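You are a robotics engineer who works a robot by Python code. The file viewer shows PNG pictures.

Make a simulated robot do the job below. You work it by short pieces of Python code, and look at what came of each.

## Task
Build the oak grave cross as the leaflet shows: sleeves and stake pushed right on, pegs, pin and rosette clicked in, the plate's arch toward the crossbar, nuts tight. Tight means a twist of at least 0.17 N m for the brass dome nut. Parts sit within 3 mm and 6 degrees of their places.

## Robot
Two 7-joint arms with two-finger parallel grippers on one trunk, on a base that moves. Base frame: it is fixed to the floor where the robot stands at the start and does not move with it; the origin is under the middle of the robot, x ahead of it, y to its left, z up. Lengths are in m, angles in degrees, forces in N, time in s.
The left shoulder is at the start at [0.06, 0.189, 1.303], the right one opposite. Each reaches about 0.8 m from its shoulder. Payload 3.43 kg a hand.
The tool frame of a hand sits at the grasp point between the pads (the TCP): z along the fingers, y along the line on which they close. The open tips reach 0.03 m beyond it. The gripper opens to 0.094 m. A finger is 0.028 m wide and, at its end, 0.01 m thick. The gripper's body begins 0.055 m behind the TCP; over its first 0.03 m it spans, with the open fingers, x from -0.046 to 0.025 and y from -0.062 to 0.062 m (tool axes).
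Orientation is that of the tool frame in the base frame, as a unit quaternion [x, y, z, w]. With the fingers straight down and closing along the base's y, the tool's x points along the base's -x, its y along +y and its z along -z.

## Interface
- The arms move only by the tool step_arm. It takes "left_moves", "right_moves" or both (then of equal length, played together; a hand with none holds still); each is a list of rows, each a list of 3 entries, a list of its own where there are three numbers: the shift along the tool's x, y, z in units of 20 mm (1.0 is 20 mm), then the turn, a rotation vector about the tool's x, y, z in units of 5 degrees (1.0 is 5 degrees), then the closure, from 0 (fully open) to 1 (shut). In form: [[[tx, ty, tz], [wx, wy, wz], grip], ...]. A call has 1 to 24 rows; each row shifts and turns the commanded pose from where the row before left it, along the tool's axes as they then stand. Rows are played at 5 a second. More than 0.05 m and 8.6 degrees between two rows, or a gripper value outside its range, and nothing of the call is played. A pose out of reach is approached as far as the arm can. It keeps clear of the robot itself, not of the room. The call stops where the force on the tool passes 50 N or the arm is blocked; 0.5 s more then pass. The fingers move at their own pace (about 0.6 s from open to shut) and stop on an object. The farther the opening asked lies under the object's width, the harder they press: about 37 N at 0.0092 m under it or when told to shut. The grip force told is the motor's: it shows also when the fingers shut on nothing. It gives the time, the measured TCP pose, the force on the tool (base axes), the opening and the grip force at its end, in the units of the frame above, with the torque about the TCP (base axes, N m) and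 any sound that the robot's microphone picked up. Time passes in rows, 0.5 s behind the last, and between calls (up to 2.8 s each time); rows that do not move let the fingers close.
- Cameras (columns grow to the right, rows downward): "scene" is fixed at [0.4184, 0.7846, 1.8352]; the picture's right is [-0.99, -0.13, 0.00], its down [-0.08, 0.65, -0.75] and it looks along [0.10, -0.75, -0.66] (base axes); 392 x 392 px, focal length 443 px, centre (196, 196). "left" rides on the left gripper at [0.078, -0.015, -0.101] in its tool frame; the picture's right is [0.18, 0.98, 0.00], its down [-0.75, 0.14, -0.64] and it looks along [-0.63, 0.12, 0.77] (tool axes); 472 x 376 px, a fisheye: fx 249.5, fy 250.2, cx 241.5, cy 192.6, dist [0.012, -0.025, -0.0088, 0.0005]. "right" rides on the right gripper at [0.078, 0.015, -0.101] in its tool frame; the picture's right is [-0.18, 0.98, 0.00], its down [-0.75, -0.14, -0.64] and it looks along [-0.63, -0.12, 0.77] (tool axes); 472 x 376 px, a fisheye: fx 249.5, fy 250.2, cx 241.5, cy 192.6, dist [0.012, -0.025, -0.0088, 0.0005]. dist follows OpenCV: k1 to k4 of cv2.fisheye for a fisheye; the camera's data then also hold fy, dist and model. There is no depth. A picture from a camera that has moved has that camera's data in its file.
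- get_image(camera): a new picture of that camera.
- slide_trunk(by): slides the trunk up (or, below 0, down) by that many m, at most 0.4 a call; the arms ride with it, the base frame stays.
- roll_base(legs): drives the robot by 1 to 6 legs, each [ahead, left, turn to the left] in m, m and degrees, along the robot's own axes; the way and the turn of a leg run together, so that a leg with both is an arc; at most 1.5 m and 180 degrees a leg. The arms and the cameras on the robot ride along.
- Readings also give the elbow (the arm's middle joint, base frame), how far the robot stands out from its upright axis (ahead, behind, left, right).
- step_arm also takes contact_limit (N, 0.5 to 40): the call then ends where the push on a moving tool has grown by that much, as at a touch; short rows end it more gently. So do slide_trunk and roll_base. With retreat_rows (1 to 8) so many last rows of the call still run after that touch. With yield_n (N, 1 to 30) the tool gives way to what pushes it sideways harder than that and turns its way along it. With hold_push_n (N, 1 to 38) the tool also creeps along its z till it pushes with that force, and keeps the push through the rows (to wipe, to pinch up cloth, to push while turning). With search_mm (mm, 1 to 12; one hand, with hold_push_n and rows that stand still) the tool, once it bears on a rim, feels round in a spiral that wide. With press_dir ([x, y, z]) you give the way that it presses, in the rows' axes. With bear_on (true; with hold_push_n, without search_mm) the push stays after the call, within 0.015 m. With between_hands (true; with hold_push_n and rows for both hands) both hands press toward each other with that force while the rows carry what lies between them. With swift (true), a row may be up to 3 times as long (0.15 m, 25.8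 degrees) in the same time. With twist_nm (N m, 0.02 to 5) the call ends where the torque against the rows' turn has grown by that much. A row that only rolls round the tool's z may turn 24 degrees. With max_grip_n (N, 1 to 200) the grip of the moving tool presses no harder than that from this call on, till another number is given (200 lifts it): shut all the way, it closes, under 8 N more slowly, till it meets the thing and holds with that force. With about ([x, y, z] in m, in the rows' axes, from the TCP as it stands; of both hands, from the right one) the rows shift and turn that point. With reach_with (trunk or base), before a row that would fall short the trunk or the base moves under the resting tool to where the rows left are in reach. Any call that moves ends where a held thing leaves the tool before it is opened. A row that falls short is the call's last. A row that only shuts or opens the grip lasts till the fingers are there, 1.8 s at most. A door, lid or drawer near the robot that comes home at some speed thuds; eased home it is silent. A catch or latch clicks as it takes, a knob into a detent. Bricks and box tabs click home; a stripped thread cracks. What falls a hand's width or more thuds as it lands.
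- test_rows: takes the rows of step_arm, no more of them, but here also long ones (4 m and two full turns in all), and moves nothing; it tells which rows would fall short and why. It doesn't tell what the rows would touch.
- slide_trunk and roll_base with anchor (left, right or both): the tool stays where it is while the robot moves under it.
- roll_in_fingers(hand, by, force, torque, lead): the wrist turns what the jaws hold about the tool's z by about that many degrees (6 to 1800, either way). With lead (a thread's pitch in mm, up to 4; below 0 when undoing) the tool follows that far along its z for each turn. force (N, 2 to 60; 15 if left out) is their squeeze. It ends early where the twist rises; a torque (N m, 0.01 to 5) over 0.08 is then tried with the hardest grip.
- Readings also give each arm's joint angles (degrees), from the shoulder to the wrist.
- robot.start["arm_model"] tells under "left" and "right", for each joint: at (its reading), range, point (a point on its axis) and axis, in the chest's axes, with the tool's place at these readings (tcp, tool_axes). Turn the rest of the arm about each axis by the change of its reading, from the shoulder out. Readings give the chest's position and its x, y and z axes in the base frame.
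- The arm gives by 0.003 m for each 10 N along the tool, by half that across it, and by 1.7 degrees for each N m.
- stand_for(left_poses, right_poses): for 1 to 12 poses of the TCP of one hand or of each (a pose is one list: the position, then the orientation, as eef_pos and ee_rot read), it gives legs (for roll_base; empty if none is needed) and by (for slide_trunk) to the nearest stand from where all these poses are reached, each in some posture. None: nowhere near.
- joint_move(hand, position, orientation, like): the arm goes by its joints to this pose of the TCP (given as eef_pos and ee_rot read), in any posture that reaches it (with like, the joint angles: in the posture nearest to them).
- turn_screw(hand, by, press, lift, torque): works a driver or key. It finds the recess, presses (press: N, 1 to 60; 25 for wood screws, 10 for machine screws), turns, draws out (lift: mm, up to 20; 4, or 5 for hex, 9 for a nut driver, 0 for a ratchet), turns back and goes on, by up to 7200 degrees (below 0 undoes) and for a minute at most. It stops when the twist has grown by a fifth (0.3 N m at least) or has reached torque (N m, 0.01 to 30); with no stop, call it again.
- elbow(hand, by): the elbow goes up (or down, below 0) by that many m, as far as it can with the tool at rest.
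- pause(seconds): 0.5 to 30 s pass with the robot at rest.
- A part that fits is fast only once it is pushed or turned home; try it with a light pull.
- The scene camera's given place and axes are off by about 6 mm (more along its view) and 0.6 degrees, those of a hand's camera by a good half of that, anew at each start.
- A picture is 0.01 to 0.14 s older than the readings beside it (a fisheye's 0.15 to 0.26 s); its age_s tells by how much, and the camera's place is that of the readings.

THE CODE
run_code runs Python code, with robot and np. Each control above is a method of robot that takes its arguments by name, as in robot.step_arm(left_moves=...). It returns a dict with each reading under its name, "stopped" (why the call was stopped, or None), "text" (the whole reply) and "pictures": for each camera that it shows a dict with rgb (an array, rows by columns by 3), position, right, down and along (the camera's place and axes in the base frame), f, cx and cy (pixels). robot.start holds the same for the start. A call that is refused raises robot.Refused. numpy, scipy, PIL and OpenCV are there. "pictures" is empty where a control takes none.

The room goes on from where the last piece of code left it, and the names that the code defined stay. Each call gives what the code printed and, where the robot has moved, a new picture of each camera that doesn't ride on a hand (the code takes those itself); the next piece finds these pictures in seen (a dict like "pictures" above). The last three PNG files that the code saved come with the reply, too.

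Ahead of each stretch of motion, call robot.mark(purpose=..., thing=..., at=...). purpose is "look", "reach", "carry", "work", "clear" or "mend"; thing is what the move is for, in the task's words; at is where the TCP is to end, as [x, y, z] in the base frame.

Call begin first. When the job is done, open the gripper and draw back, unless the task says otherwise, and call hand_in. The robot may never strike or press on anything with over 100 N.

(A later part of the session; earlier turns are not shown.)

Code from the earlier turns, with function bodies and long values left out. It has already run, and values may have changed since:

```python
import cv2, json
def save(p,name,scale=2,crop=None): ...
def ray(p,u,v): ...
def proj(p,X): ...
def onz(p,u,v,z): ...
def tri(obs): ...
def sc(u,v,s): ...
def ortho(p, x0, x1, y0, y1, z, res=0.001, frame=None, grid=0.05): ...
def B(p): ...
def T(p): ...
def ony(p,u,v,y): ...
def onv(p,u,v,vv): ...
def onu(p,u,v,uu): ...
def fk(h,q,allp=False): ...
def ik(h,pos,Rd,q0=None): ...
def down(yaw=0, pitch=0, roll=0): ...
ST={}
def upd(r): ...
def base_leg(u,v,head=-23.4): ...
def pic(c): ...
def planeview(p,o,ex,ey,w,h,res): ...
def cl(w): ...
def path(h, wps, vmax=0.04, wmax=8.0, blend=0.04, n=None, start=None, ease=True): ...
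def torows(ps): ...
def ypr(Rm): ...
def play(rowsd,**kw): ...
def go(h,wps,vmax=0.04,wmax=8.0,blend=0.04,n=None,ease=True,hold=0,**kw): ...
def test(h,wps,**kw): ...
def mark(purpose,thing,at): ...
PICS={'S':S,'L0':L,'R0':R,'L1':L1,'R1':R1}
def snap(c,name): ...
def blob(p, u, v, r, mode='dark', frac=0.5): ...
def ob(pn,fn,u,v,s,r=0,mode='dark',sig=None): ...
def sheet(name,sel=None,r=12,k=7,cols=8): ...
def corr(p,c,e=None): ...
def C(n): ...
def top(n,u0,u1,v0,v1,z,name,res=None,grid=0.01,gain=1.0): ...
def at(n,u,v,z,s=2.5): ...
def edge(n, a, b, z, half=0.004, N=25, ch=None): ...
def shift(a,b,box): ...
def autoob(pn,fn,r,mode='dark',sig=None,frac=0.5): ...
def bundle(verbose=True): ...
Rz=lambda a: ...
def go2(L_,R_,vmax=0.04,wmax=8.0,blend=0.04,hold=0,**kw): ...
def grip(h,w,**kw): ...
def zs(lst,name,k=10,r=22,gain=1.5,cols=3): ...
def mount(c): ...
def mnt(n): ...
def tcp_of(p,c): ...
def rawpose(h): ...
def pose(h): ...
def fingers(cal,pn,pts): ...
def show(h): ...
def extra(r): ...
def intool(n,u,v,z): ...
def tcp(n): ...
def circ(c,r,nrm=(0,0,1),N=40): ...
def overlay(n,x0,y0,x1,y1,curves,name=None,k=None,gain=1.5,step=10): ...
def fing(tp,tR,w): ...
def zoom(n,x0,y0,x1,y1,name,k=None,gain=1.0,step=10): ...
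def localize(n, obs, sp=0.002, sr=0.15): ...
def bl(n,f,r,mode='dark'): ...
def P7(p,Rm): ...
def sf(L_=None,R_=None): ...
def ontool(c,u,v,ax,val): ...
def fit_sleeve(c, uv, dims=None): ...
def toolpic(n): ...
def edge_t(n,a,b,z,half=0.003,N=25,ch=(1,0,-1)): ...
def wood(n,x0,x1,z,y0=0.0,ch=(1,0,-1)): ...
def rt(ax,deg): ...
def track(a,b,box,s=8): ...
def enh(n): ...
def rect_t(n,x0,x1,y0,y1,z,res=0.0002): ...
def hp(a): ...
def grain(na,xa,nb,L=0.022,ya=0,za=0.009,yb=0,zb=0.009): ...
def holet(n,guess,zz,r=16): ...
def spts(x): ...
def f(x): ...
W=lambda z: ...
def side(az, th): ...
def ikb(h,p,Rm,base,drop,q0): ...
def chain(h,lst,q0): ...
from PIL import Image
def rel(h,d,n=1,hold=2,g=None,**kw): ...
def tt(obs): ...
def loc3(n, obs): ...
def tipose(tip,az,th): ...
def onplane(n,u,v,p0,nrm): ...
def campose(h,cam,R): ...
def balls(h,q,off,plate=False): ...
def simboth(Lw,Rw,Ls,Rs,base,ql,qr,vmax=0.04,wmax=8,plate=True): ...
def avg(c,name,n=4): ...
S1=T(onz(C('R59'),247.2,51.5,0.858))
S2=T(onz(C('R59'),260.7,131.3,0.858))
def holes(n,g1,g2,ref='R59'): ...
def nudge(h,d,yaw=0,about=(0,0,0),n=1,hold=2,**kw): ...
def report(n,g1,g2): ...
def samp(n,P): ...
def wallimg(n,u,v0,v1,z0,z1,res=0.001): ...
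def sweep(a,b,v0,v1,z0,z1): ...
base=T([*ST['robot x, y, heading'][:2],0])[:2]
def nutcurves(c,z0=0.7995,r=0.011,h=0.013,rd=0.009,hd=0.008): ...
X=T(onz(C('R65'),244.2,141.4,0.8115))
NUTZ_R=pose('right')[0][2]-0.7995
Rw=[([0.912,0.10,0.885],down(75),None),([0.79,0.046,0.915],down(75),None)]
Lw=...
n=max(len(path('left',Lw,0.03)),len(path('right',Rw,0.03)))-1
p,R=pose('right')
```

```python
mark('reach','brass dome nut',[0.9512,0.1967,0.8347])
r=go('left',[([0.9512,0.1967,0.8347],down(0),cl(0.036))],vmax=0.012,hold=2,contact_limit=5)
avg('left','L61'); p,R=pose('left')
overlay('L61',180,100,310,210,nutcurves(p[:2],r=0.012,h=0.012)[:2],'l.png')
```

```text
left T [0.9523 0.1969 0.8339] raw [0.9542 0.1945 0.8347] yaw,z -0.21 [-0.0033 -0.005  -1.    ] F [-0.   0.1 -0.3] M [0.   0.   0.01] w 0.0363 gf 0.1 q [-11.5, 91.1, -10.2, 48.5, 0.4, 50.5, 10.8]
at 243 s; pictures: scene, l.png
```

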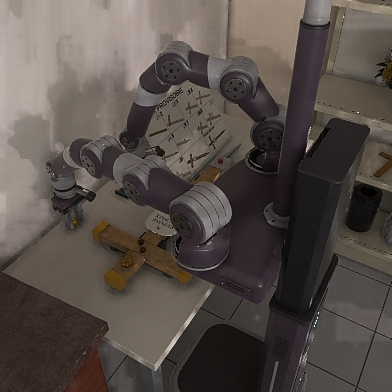

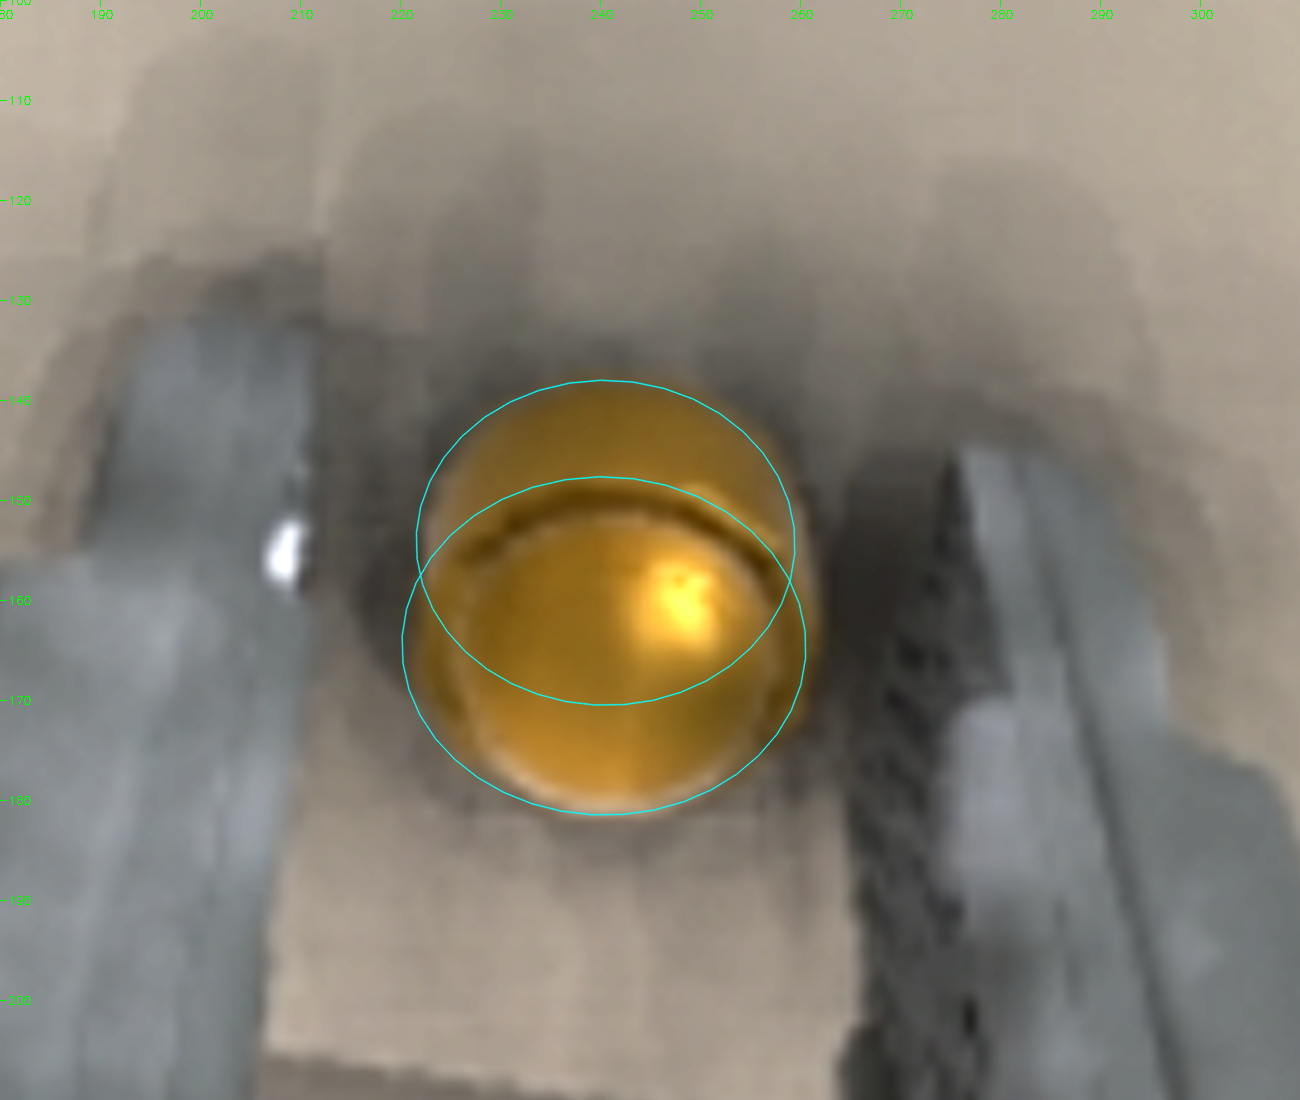

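```python
r=grip('left',None)
avg('left','L62'); NUTZ_L=pose('left')[0][2]-0.7995; print('nut bottom in tool z',NUTZ_L)
mark('carry','brass dome nut',[0.67,0.046,0.915])
r=go('left',[([0.948,0.20,0.88],down(0),None),([0.925,0.245,0.925],down(0),None)],vmax=0.03)
leg=base_leg(base[0]-0.119,base[1]-0.002); print(leg)
r=upd(robot.roll_base(legs=[leg])); extra(r); show('left'); show('right'); base=T([*ST['robot x, y, heading'][:2],0])[:2]; print(base,ST['robot x, y, heading'])
avg('right','R69'); avg('left','L63')
print('nut in left',track('L62','L63',(226,150,258,180)))
zoom('R69',170,80,330,220,'t.png',gain=1.3); save(PICS['L63'],'l.png',2)
```

```text
left T [0.9544 0.1955 0.8339] raw [0.9546 0.1943 0.8351] yaw,z -0.27 [-0.005  -0.0046 -1.    ] F [-0.1  0.3  0.1] M [-0.02 -0.01  0.01] w 0.0226 gf 37.0 q [-11.5, 91.3, -10.3, 48.1, 0.4, 50.9, 10.8]
nut bottom in tool z 0.03444312086709045
left T [0.921  0.245  0.9256] raw [0.9213 0.2449 0.9253] yaw,z 0.22 [ 0.0011 -0.001  -1.    ] F [-0.8  0.5 -0.2] M [-0.04  0.02 -0.02] w 0.0226 gf 37.4 q [-6.9, 67.2, -5.7, 75.3, 0.0, 43.0, 6.9]
[-0.11891152514213947, -0.0017527492178911225, -0.1999999999999993]
left T [0.8011 0.2413 0.9264] raw [0.8019 0.2413 0.928 ] yaw,z 0.05 [ 0.0018  0.0001 -1.    ] F [ 0.4 -0.5 -0.9] M [ 0.    0.   -0.04] w 0.0226 gf 37.2 q [-6.8, 67.2, -5.7, 75.2, 0.0, 43.1, 6.9]
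right T [0.6702 0.0449 0.9147] raw [0.6689 0.0459 0.9134] yaw,z 74.84 [-0.0007  0.0031 -1.    ] F [-0.2  0.9  0.5] M [0.01 0.03 0.01] w 0.022 gf 37.3 q [-17.7, 37.4, 30.2, 89.0, 0.3, 23.3, -57.5]
[0.2307 0.1149] [0.2574, 0.0138, -23.5]
nut in left (0.25, 0.0, 0.905)
at 247 s; pictures: scene, t.png, l.png
```

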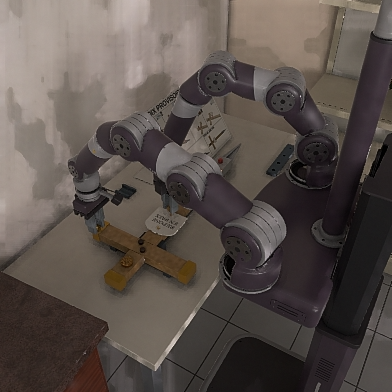

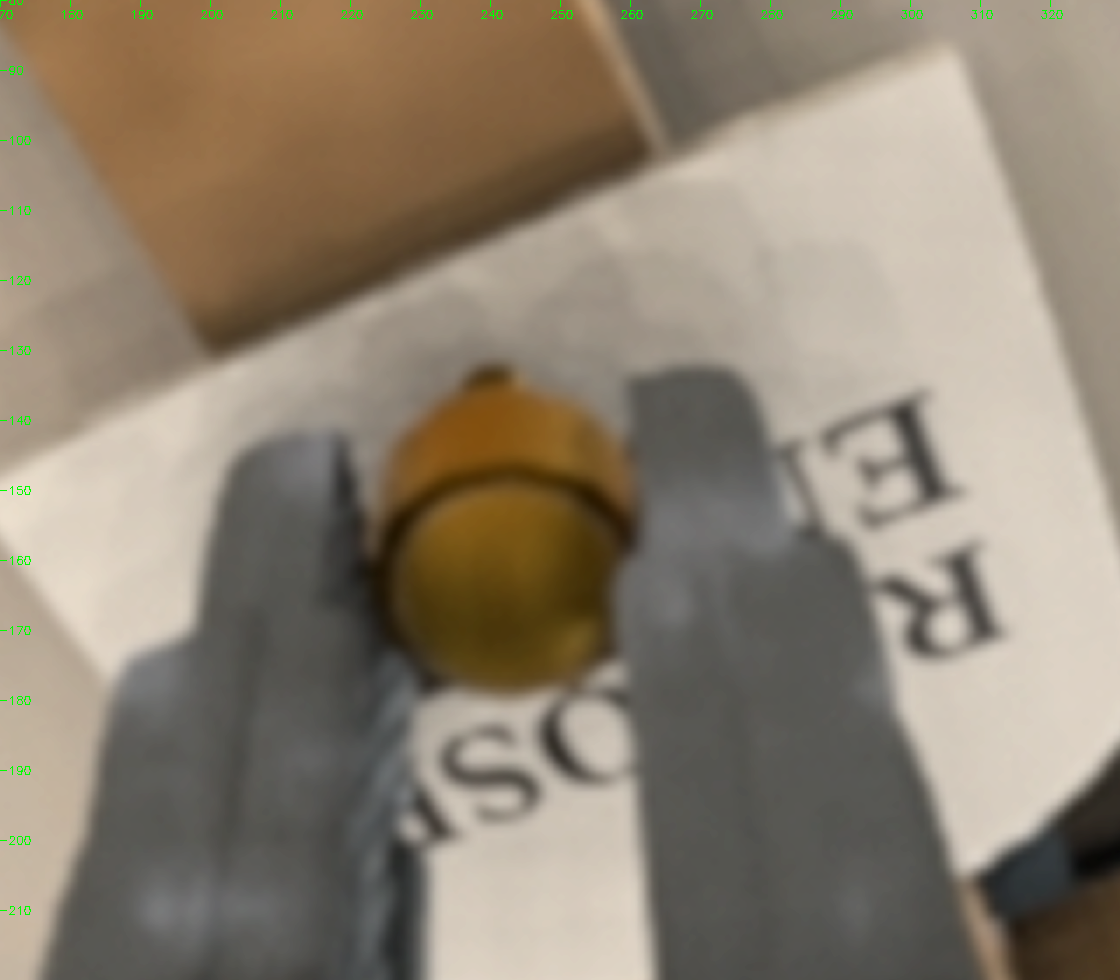

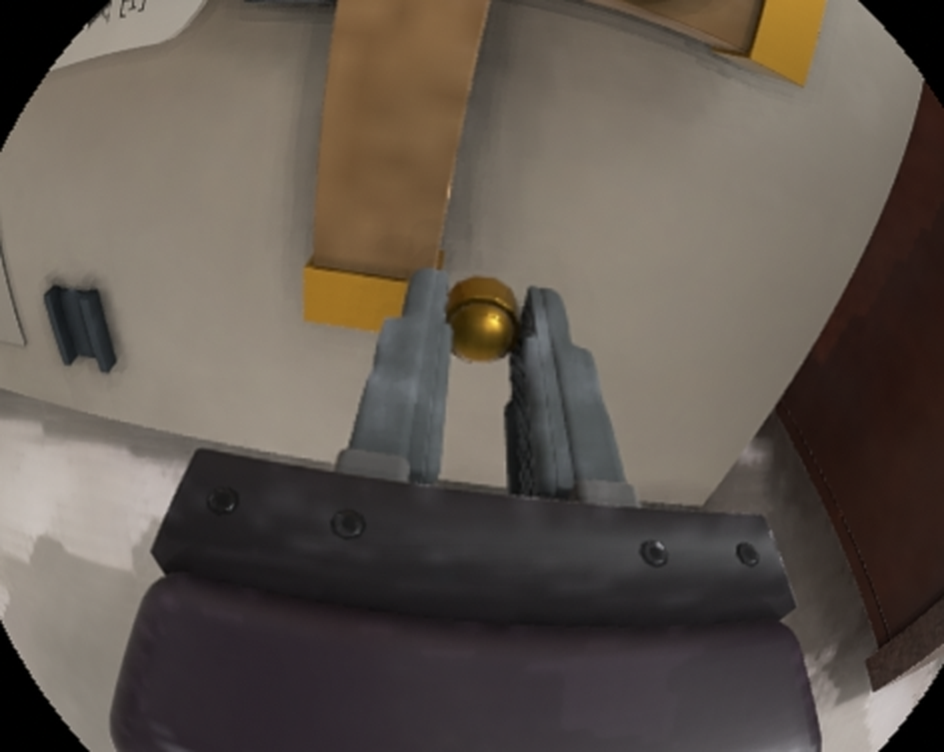

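```python
ZP=0.8554
def orth(n,u0,u1,v0,v1,z,res=0.0002,sh=(0,0,0),yaw=0):
    U,V=np.meshgrid(np.arange(u1,u0,-res),np.arange(v1,v0,-res),indexing='ij'); P=np.stack([U,V,np.full_like(U,z)],-1)
    if yaw: c=np.array([(u0+u1)/2,(v0+v1)/2,z]); P=(P-c)@Rz(yaw).T+c
    return samp(n,P+np.array(sh))
box=(0.605,0.735,0.02,0.145)
A=orth('R63',*box,ZP); Bq=orth('R69',*box,ZP)
Image.fromarray(np.concatenate([A,Bq],1)).save('t.png')
print(Rz(10))
d=track('R59','R63',(248,184,292,216)); print(d)
print(np.round(T(onz(C('R63'),*blob(PICS['R63'],247,50.5,9,'grey'),0.8595)),4),np.round(T(onz(C('R63'),*blob(PICS['R63'],261,131,9,'grey'),0.8595)),4))
```

```text
[[ 0.9848 -0.1736  0.    ]
 [ 0.1736  0.9848  0.    ]
 [ 0.      0.      1.    ]]
(-0.25, -0.5, 0.993)
[0.6718 0.0437 0.8595] [0.6723 0.1119 0.8595]
at 247 s; pictures: t.png
```

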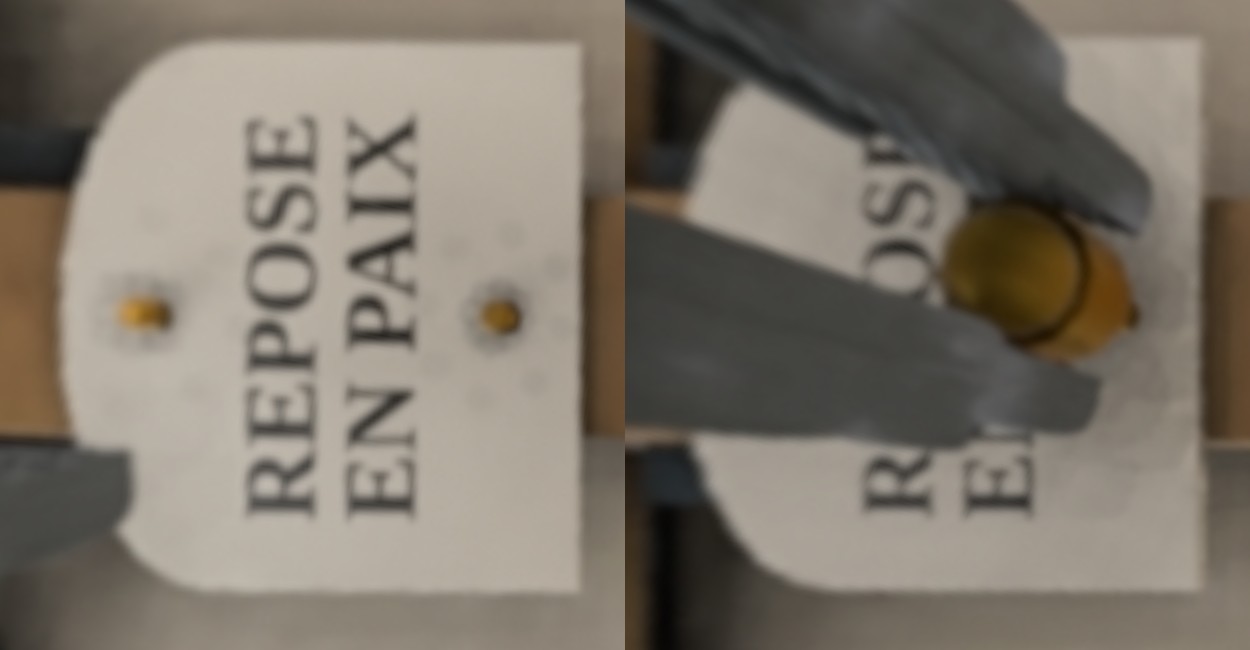

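```python
from scipy.optimize import minimize
def reg(n,ref='R63',box=(0.605,0.735,0.02,0.145),x0=(0,0,0,0),res=0.0004,show_=None):
    A=orth(ref,*box,ZP,res).astype(np.float32)
    def prep(I):
        g=np.log(I.mean(-1)+10); return cv2.GaussianBlur(g,(0,0),1.0)-cv2.GaussianBlur(g,(0,0),4)
    def occl(I):
        g=I.mean(-1); lim=np.percentile(g,85)*0.68; dark=(g<lim).astype(np.uint8)
        U,V=np.meshgrid(np.arange(box[1],box[0],-res),np.arange(box[3],box[2],-res),indexing='ij')
        big=cv2.morphologyEx(dark,cv2.MORPH_OPEN,np.ones((11,11),np.uint8))
        inside=(abs(U-0.6715)<0.052)&(V>0.032)
        return cv2.dilate((big&inside).astype(np.uint8),np.ones((17,17),np.uint8))>0,U,V
    mA,U,V=occl(A); B0=orth(n,*box,ZP,res,np.array(x0[:3])/1000,x0[3]).astype(np.float32); mB,_,_=occl(B0)
    m=~mA&~mB&(abs(U-0.6715)<0.060)&(V>0.023)&(V<0.125)&(B0.sum(-1)>0)
    for s in (S1,S2): m&=np.hypot(U-s[0],V-s[1])>0.012
    a=prep(A)[m]; a=a-a.mean()
    def f(x):
        b=prep(orth(n,*box,ZP,res,np.array(x[:3])/1000,x[3]).astype(np.float32))[m]; b=b-b.mean(); return -float(a@b/np.sqrt((a@a)*(b@b)))
    s=minimize(f,np.array(x0,float),method='Nelder-Mead',options=dict(xatol=0.02,fatol=1e-5,initial_simplex=np.array(x0,float)+np.r_[np.zeros((1,4)),np.diag([1,1,1,0.5])]))
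    x=s.x; print('reg',np.round(x,2),round(-s.fun,3))
    if show_:
        Bq=orth(n,*box,ZP,res,x[:3]/1000,x[3]); im=np.concatenate([A.astype(np.uint8),Bq,(0.5*A+0.5*Bq*m[...,None]).astype(np.uint8)],1); Image.fromarray(im).resize((im.shape[1]*3//2,im.shape[0]*3//2)).save(show_)
    c=np.array([(box[0]+box[1])/2,(box[2]+box[3])/2,ZP])
    return lambda P:(np.array(P)-c)@Rz(x[3]).T+c+x[:3]/1000
S1r=T(onz(C('R63'),246.95,51.0,0.858)); S2r=T(onz(C('R63'),260.45,130.8,0.858)); print(np.round(S1r,4),np.round(S2r,4))
F=reg('R69',x0=(0,1,0,0),show_='t.png'); p,R=pose('right'); s=F(S1r); print(np.round(s,4),'rel',np.round((s-p)*1000,2),'tool',np.round(R.T@(s-p)*1000,2))
print('hole edge predicted',proj(C('R69'),B(F([S1r[0]-0.0009,S1r[1]-0.0035,ZP]))))
```

```text
[0.6717 0.0452 0.858 ] [0.6724 0.1145 0.858 ]
reg [ 0.38  0.43  1.35 -0.17] 0.922
[0.672  0.0457 0.8593] rel [  1.8    0.76 -55.35] tool [-1.05 -1.62 55.35]
hole edge predicted [239.6216 132.9396]
at 247 s; pictures: t.png
```

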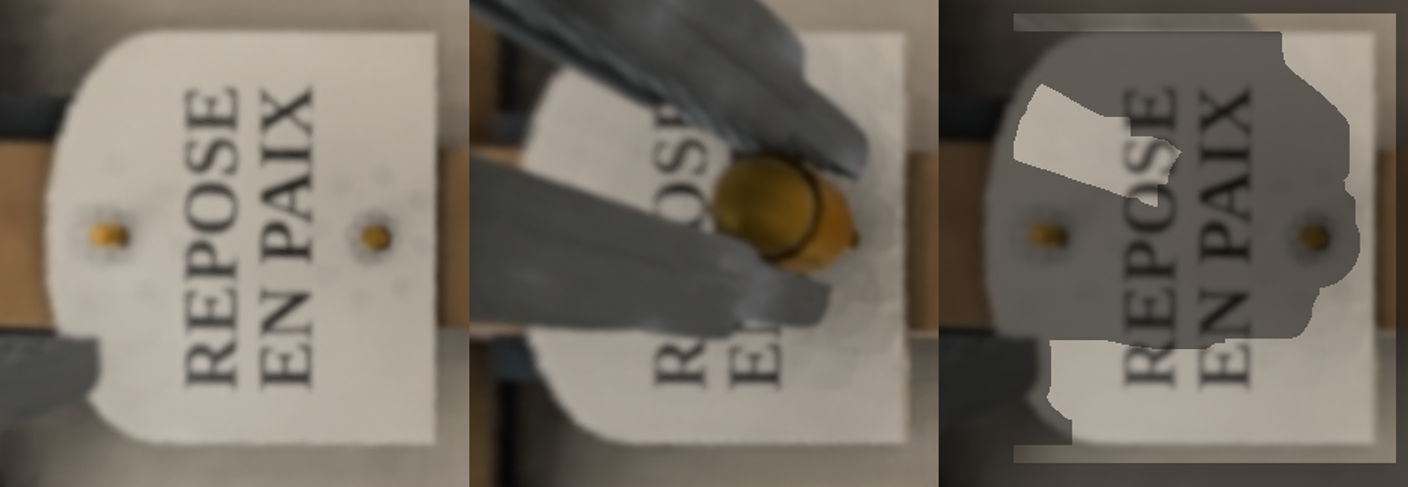

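```python
mark('carry','brass dome nut',[0.672,0.0457,0.898])
p,R=pose('right')
r=go('right',[(p+[0.0017,0.0006,-0.0115],down(75),None)],vmax=0.005,hold=2,contact_limit=3)
avg('right','R70')
F=reg('R70',x0=(0,0.5,1,0),show_='t.png'); p,R=pose('right'); s=F(S1r); print(np.round(s,4),'rel',np.round((s-p)*1000,2),'tool',np.round(R.T@(s-p)*1000,2))
```

```text
right T [0.6715 0.0452 0.9012] raw [0.671  0.0461 0.9009] yaw,z 74.89 [ 0.0003  0.0027 -1.    ] F [ 0.2 -0.2 -0.4] M [-0.01 -0.01 -0.03] w 0.022 gf 36.5 q [-17.7, 39.4, 30.5, 87.6, 0.3, 22.4, -57.5]
reg [-1.59 -0.35  0.97 -0.07] 0.88
[0.6701 0.0449 0.859 ] rel [ -1.43  -0.27 -42.23] tool [ 0.74  1.29 42.23]
at 248 s; pictures: scene, t.png
```

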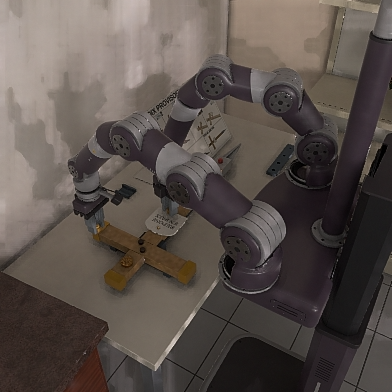

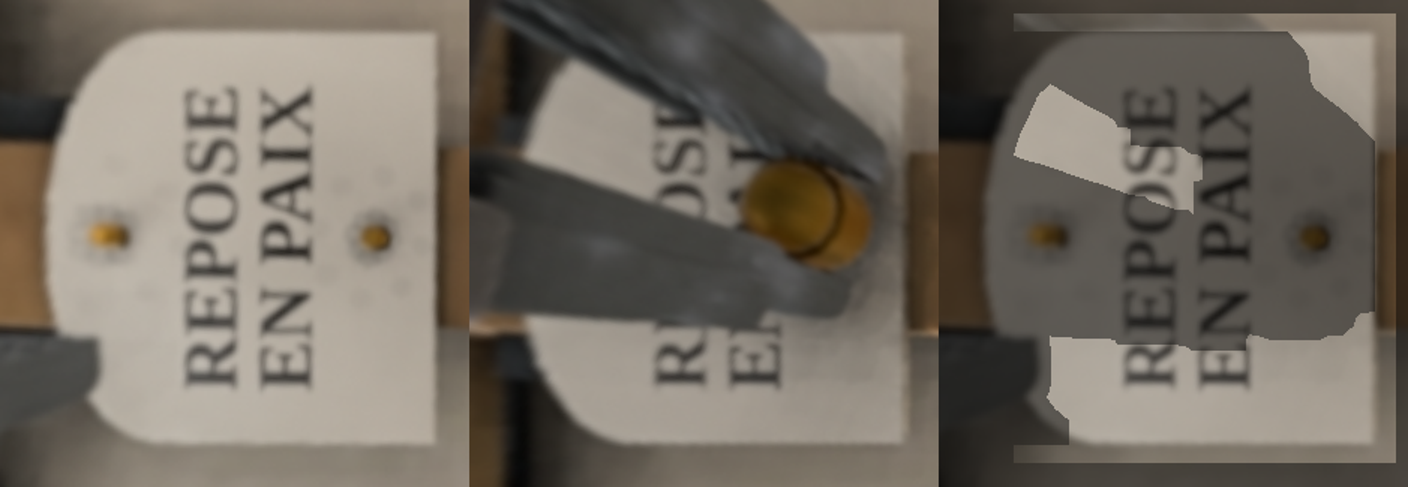

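```python
r=nudge('right',[-0.0013,-0.0003,-0.0003],n=1)
avg('right','R71')
F=reg('R71',x0=(-1,0,1,0)); p,R=pose('right'); s=F(S1r); print(np.round(s,4),'rel',np.round((s-p)*1000,2),'tool',np.round(R.T@(s-p)*1000,2))
print('nut in right',track('R67','R71',(226,148,260,180)))
```

```text
right T [0.6711 0.0448 0.9017] raw [0.6703 0.0465 0.9013] yaw,z 74.94 [ 0.0004  0.0038 -1.    ] F [-1.   0.5 -1.3] M [ 0.   -0.01  0.03] w 0.022 gf 36.9 q [-17.8, 39.2, 30.6, 87.9, 0.3, 22.2, -57.5]
   mean F [-0.02  0.49 -0.45]
reg [-0.86 -0.67  1.35 -0.04] 0.89
[0.6709 0.0446 0.8594] rel [ -0.2   -0.21 -42.33] tool [ 0.41  0.11 42.33]
nut in right (-0.25, 0.0, 0.877)
at 249 s; pictures: scene
```

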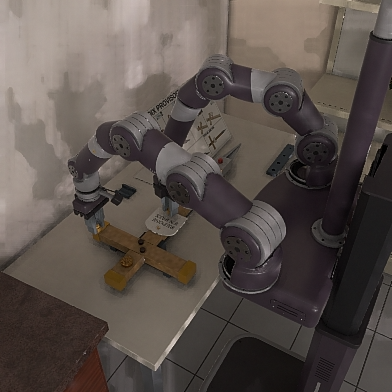

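```python
r=nudge('right',[-0.0001,-0.0001,-0.009],n=9,contact_limit=4)
print([l for l in r['text'].split('\n') if 'heard' in l])
avg('right','R72')
F=reg('R72',x0=(-1,0,1,0)); p,R=pose('right'); s=F(S1r); print(np.round(s,4),'rel',np.round((s-p)*1000,2),'gap nut-plate',round((p[2]-0.035-F([0,0,ZP])[2])*1000,1))
zoom('R72',190,110,300,200,'t.png',gain=1.3)
```

```text
right T [0.6701 0.046  0.8932] raw [0.6704 0.0461 0.8921] yaw,z 74.93 [ 0.002   0.0047 -1.    ] F [ 1.7  1.5 -0.9] M [ 0.02 -0.    0.  ] w 0.0215 gf 36.6 q [-17.7, 40.4, 31.0, 87.2, 0.4, 21.1, -57.6]
   mean F [ 1.07  1.41 -0.62]
[]
reg [-1.92  0.11  2.02 -0.11] 0.849
[0.6697 0.0453 0.86  ] rel [ -0.34  -0.66 -33.19] gap nut-plate 0.8
at 251 s; pictures: scene, t.png
```

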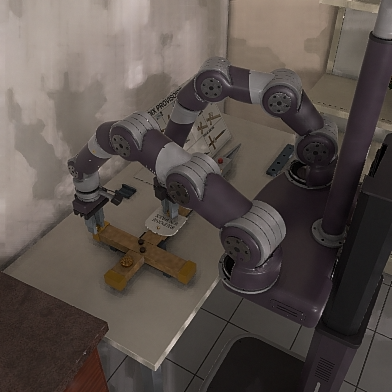

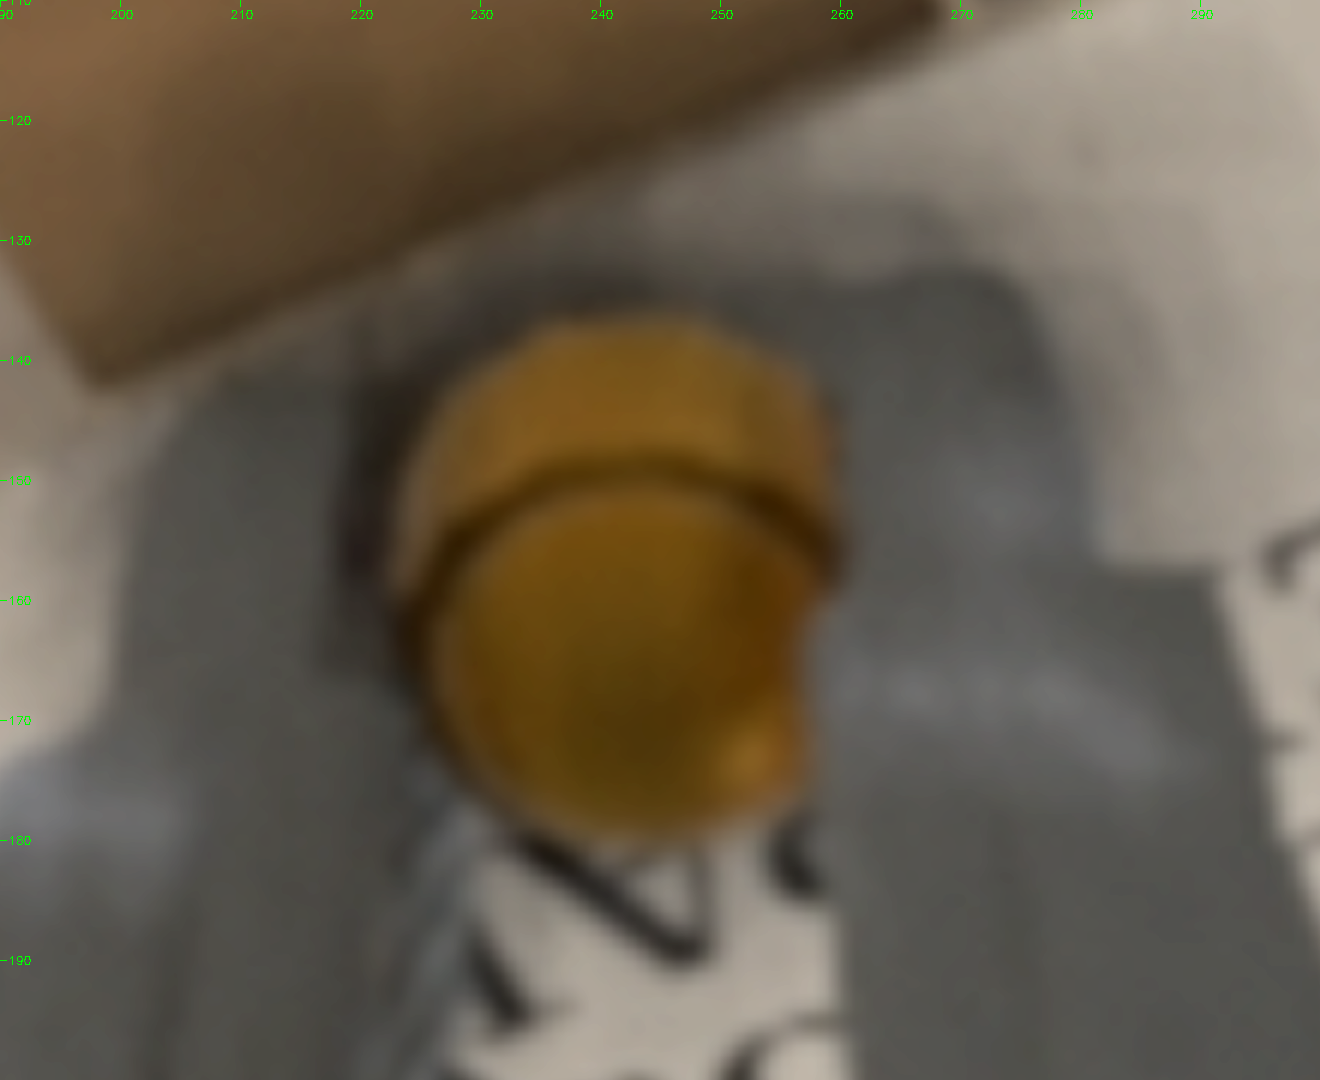

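```python
r=nudge('right',[0.0001,0.0001,-0.004],n=6,contact_limit=4)
print([l for l in r['text'].split('\n') if 'heard' in l])
avg('right','R73')
F=reg('R73',x0=(-1,0,1,0)); p,R=pose('right'); s=F(S1r); print(np.round(s,4),'rel',np.round((s-p)*1000,2),'gap nut-plate',round((p[2]-0.035-F([0,0,ZP])[2])*1000,1))
print('nut in right',track('R71','R72',(226,144,260,178)),track('R72','R73',(226,144,260,178)),'plate',track('R72','R73',(285,140,325,190)))
zoom('R73',190,110,300,200,'t.png',gain=1.3)
```

```text
>> stopped in row 4 (right hand): the force on the tool changed by as much as was asked; the commanded pose now lies on the row's line, as far along as the tool got | stopped in row 4 (right hand): the force on the tool changed by as much as was asked; the commanded pose now lies on the row's line, as far along as the tool got
right T [0.6701 0.046  0.8932] raw [0.6704 0.0461 0.8921] yaw,z 74.93 [ 0.0008  0.0044 -1.    ] F [ 0.   1.7 -0.3] M [ 0.05 -0.02 -0.03] w 0.0215 gf 37.0 q [-17.7, 40.5, 30.9, 87.1, 0.4, 21.3, -57.6]
   mean F [ 1.07  1.41 -0.62]
[]
reg [-1.89  0.16  2.04 -0.09] 0.849
[0.6698 0.0454 0.86  ] rel [ -0.35  -0.65 -33.2 ] gap nut-plate 0.8
nut in right (0.0, 1.25, 0.909) (0.0, 0.0, 0.994) plate (0.0, 0.0, 0.999)
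at 253 s; pictures: scene, t.png
```

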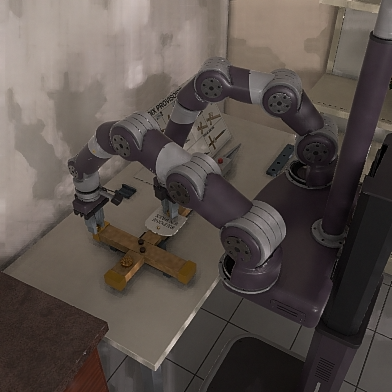

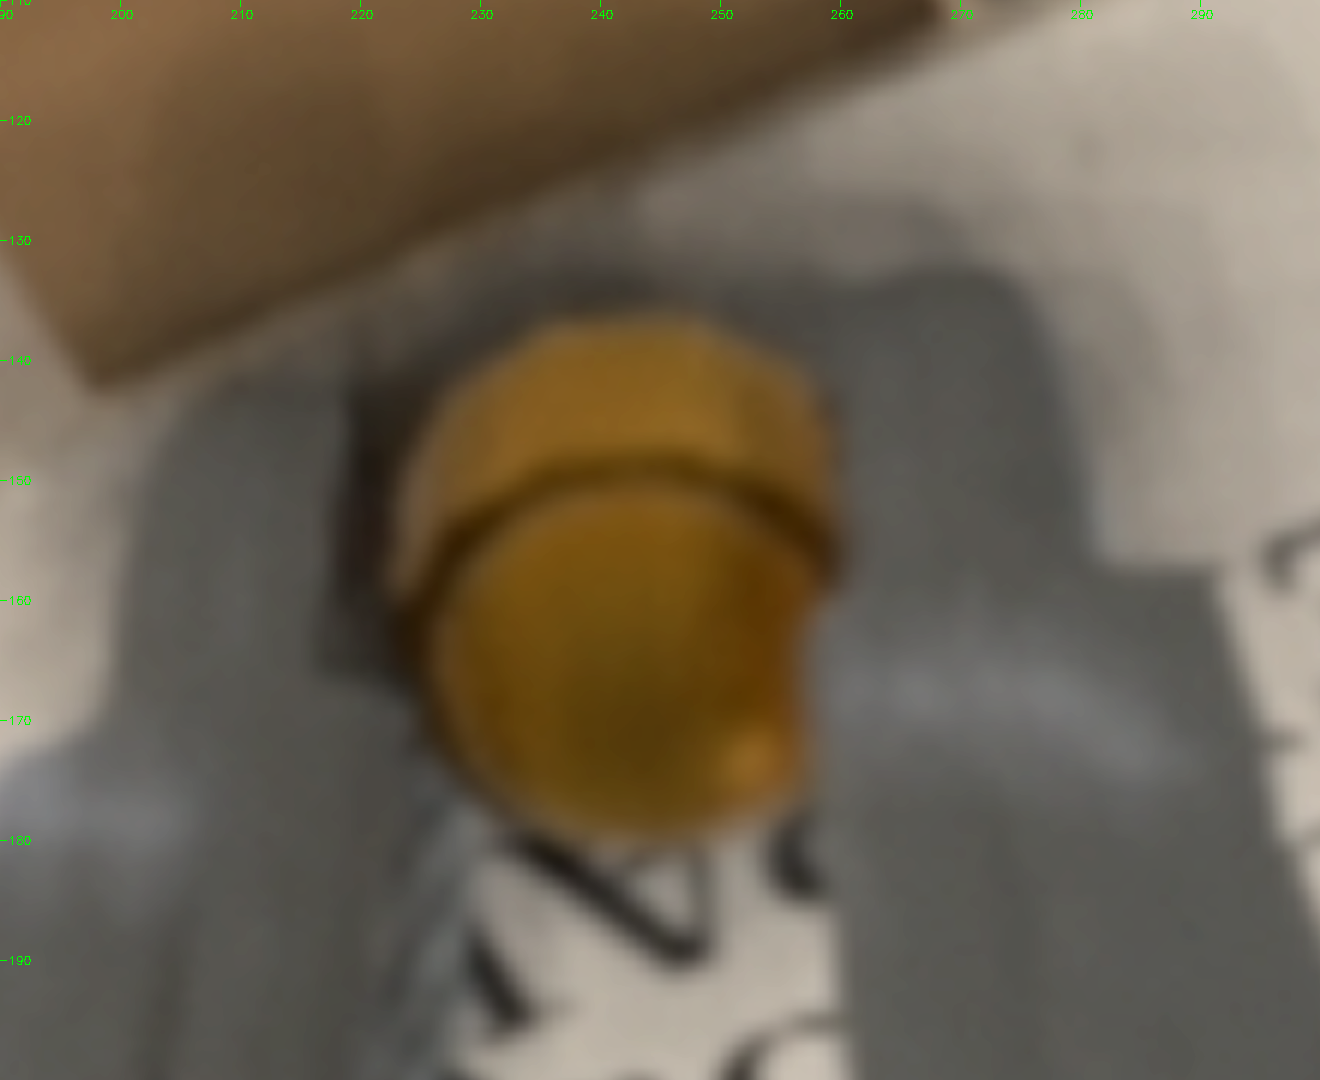

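```python
mark('work','brass dome nut',[0.670,0.046,0.891])
r=upd(robot.roll_in_fingers(hand='right',by=720,force=15,torque=0.24,lead=1.0)); extra(r); show('right')
print(r['text'][-900:])
avg('right','R74')
zoom('R74',150,80,340,220,'t.png',gain=1.3)
```

```text
>> None | fingers rolled: 720.0 / strokes: 5
right T [0.6692 0.0441 0.8933] raw [0.6698 0.0456 0.8923] yaw,z -105.62 [-0.0032 -0.0016 -1.    ] F [-0.5 -0.2 -1.1] M [ 0.   -0.01  0.02] w 0.035 gf 0.0 q [-17.7, 39.4, 33.6, 84.8, 0.0, 22.3, 123.4]
0.001]
left_wrist_force: [-0.1, -0.9, -1.0]
left_mean force: [-0.03, 0.22, -0.41]
left_ft_torque: [0.04, 0.02, -0.03]
left_grip_width: 0.0226
left_grip_force: 36.8
left_joint angles: [-6.8, 67.1, -5.6, 75.4, 0.0, 43.0, 6.9]
left_elbow: [0.6474, 0.0103, 1.3085]
right_eef_pos: [0.6328, -0.2242, 0.8923]
right_ee_rot: [0.903, 0.43, -0.002, 0.0]
right_wrist_force: [-0.5, 0.0, -1.1]
right_mean force: [-0.32, 0.44, -0.25]
right_ft_torque: [0.0, -0.01, 0.02]
right_grip_width: 0.035
right_grip_force: 0.0
right_joint angles: [-17.7, 39.4, 33.6, 84.8, 0.0, 22.3, 123.4]
right_elbow: [0.4986, -0.2087, 1.3369]
trunk travel left (down, up): [-0.771, 0.219]
robot x, y, heading: [0.2576, 0.0138, -23.5]
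stands out: [0.618, 0.25, 0.262, 0.271]
chest position: [0.2587, 0.0121, 1.1997]
chest axes: [[0.9175, -0.3976, -0.0025], [0.3976, 0.9175, -0.0002], [0.0024, -0.0008, 1.0]]
fingers rolled: 720.0
strokes: 5
at 288 s; pictures: scene, t.png
```

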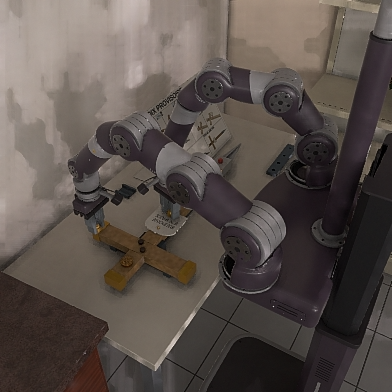

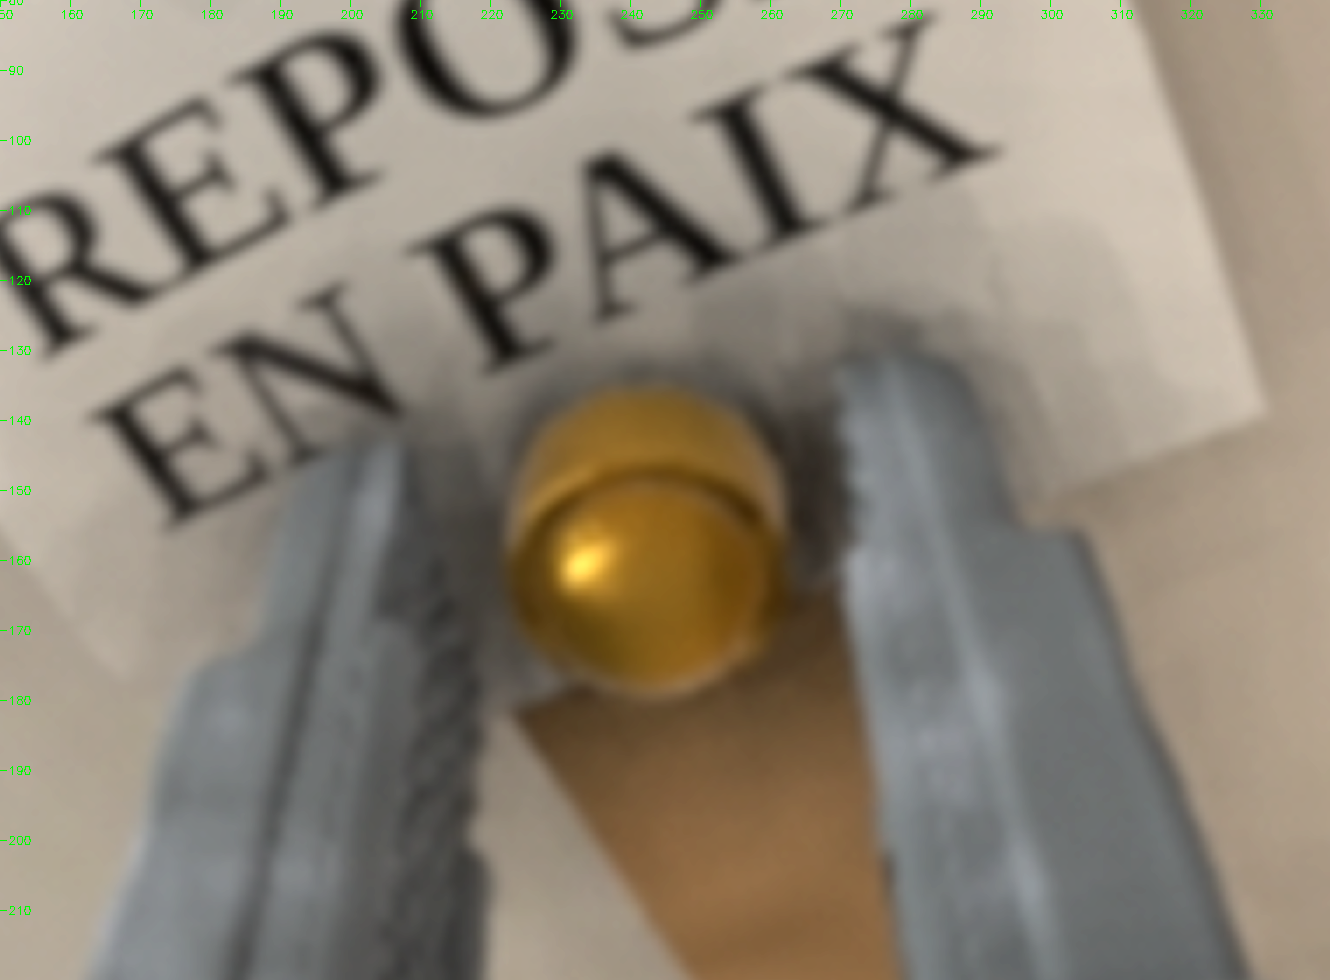

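```python
F4=reg('R74',x0=(-1,0,1,0),show_='s.png'); p,R=pose('right'); s4=F4(S1r); zp4=F4([0,0,ZP])[2]; print(np.round(s4,4),'rel',np.round((s4-p)*1000,2),'plate below tcp',round((p[2]-zp4)*1000,1))
F3=reg('R73',x0=(-1,0,1,0)); s3=F3(S1r); zp3=F3([0,0,ZP])[2]
a=overlay('R73',205,120,285,195,nutcurves(s3,z0=zp3,r=0.0118,h=0.012)[:2],k=9,gain=1.4)
b=overlay('R74',205,120,285,195,nutcurves(s4,z0=zp4,r=0.0118,h=0.012)[:2],k=9,gain=1.4)
Image.fromarray(np.concatenate([a,b],1)).save('t.png')
```

```text
reg [-3.04 -0.46  1.65  0.05] 0.891
[0.6687 0.0448 0.8597] rel [ -0.47   0.67 -33.68] plate below tcp 36.3
reg [-1.89  0.16  2.04 -0.09] 0.849
at 288 s; pictures: s.png, t.png
```

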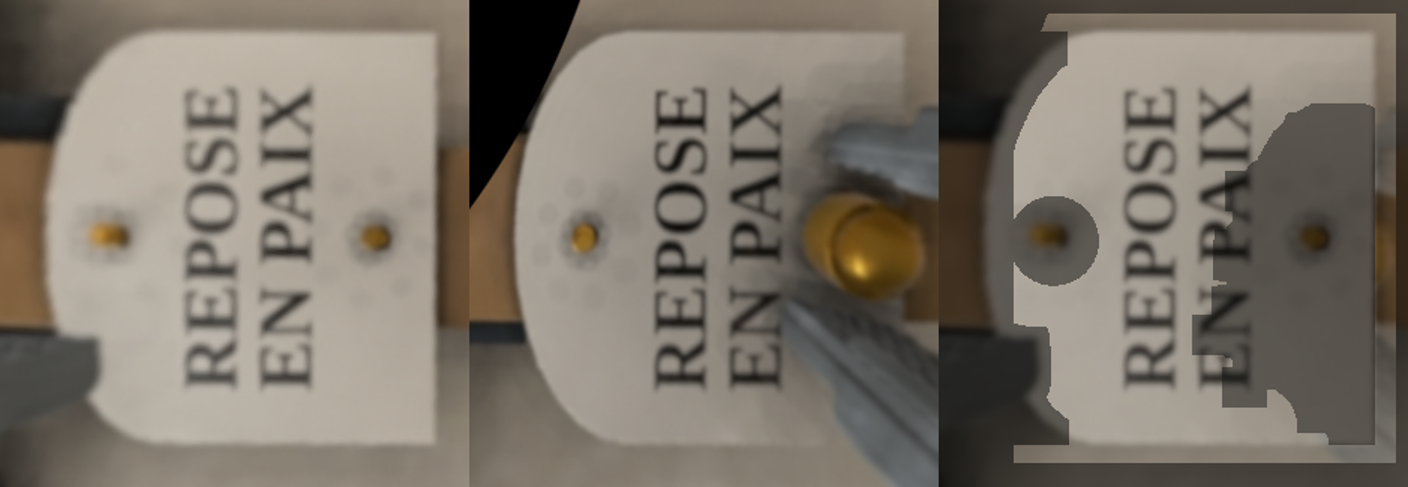

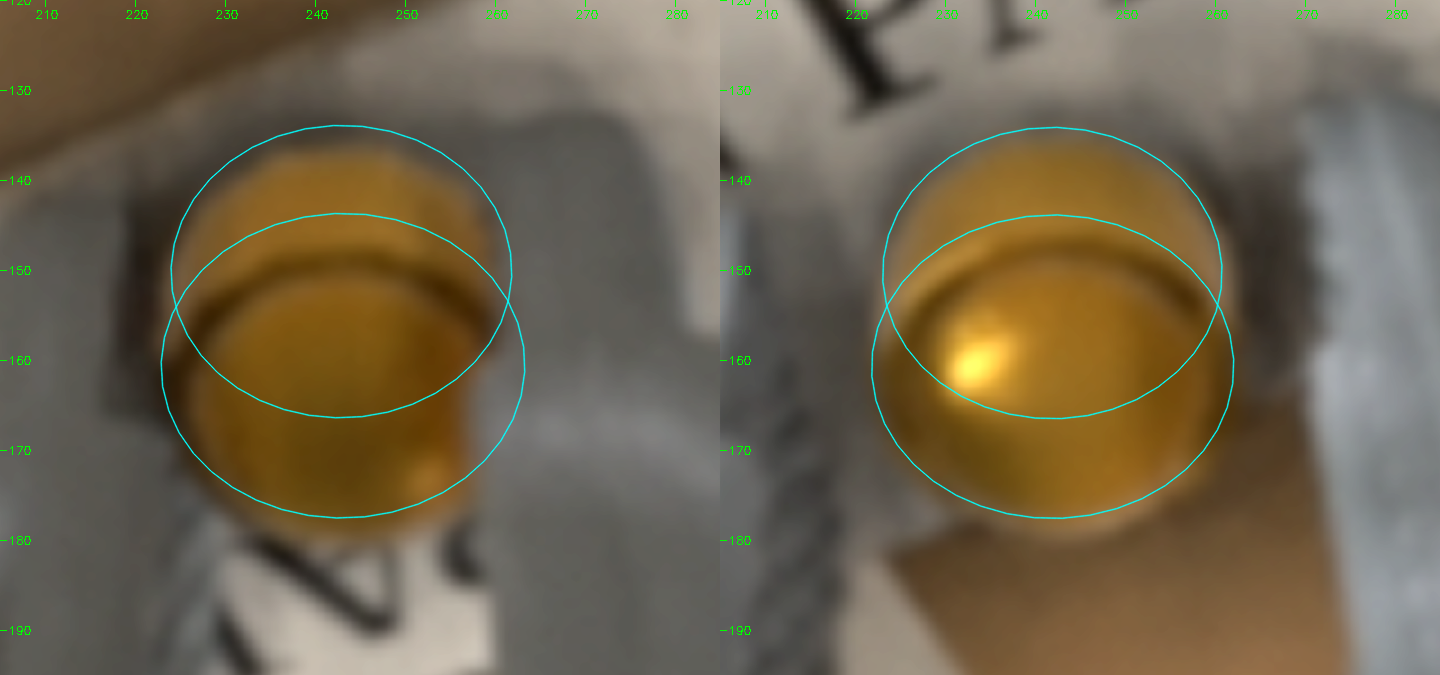

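```python
r=upd(robot.roll_in_fingers(hand='right',by=720,force=15,torque=0.24,lead=1.0)); extra(r); show('right')
avg('right','R75')
F5=reg('R75',x0=(-2,0,1.5,0)); p,R=pose('right'); s5=F5(S1r); zp5=F5([0,0,ZP])[2]; print(np.round(s5,4),'rel',np.round((s5-p)*1000,2),'plate below tcp',round((p[2]-zp5)*1000,1))
a=overlay('R75',205,120,285,195,nutcurves(s5,z0=zp5,r=0.0118,h=0.012)[:2],k=9,gain=1.4)
Image.fromarray(np.concatenate([b,a],1)).save('t.png')
```

```text
>> the twist at the wrist rose to the torque asked for | fingers rolled: 473.0 / strokes: 5 / stopped: the twist at the wrist rose to the torque asked for
right T [0.6728 0.0452 0.893 ] raw [0.6701 0.046  0.8928] yaw,z 20.41 [-0.0056 -0.0117 -0.9999] F [ 0.1 -0.1  0.1] M [ 0.02 -0.04  0.01] w 0.0339 gf 0.1 q [-18.0, 39.0, 34.5, 83.7, -1.2, 23.3, -1.3]
reg [ 0.53  0.39  0.98 -0.01] 0.831
[0.6723 0.0456 0.859 ] rel [ -0.54   0.41 -34.04] plate below tcp 36.6
at 328 s; pictures: scene, t.png
```

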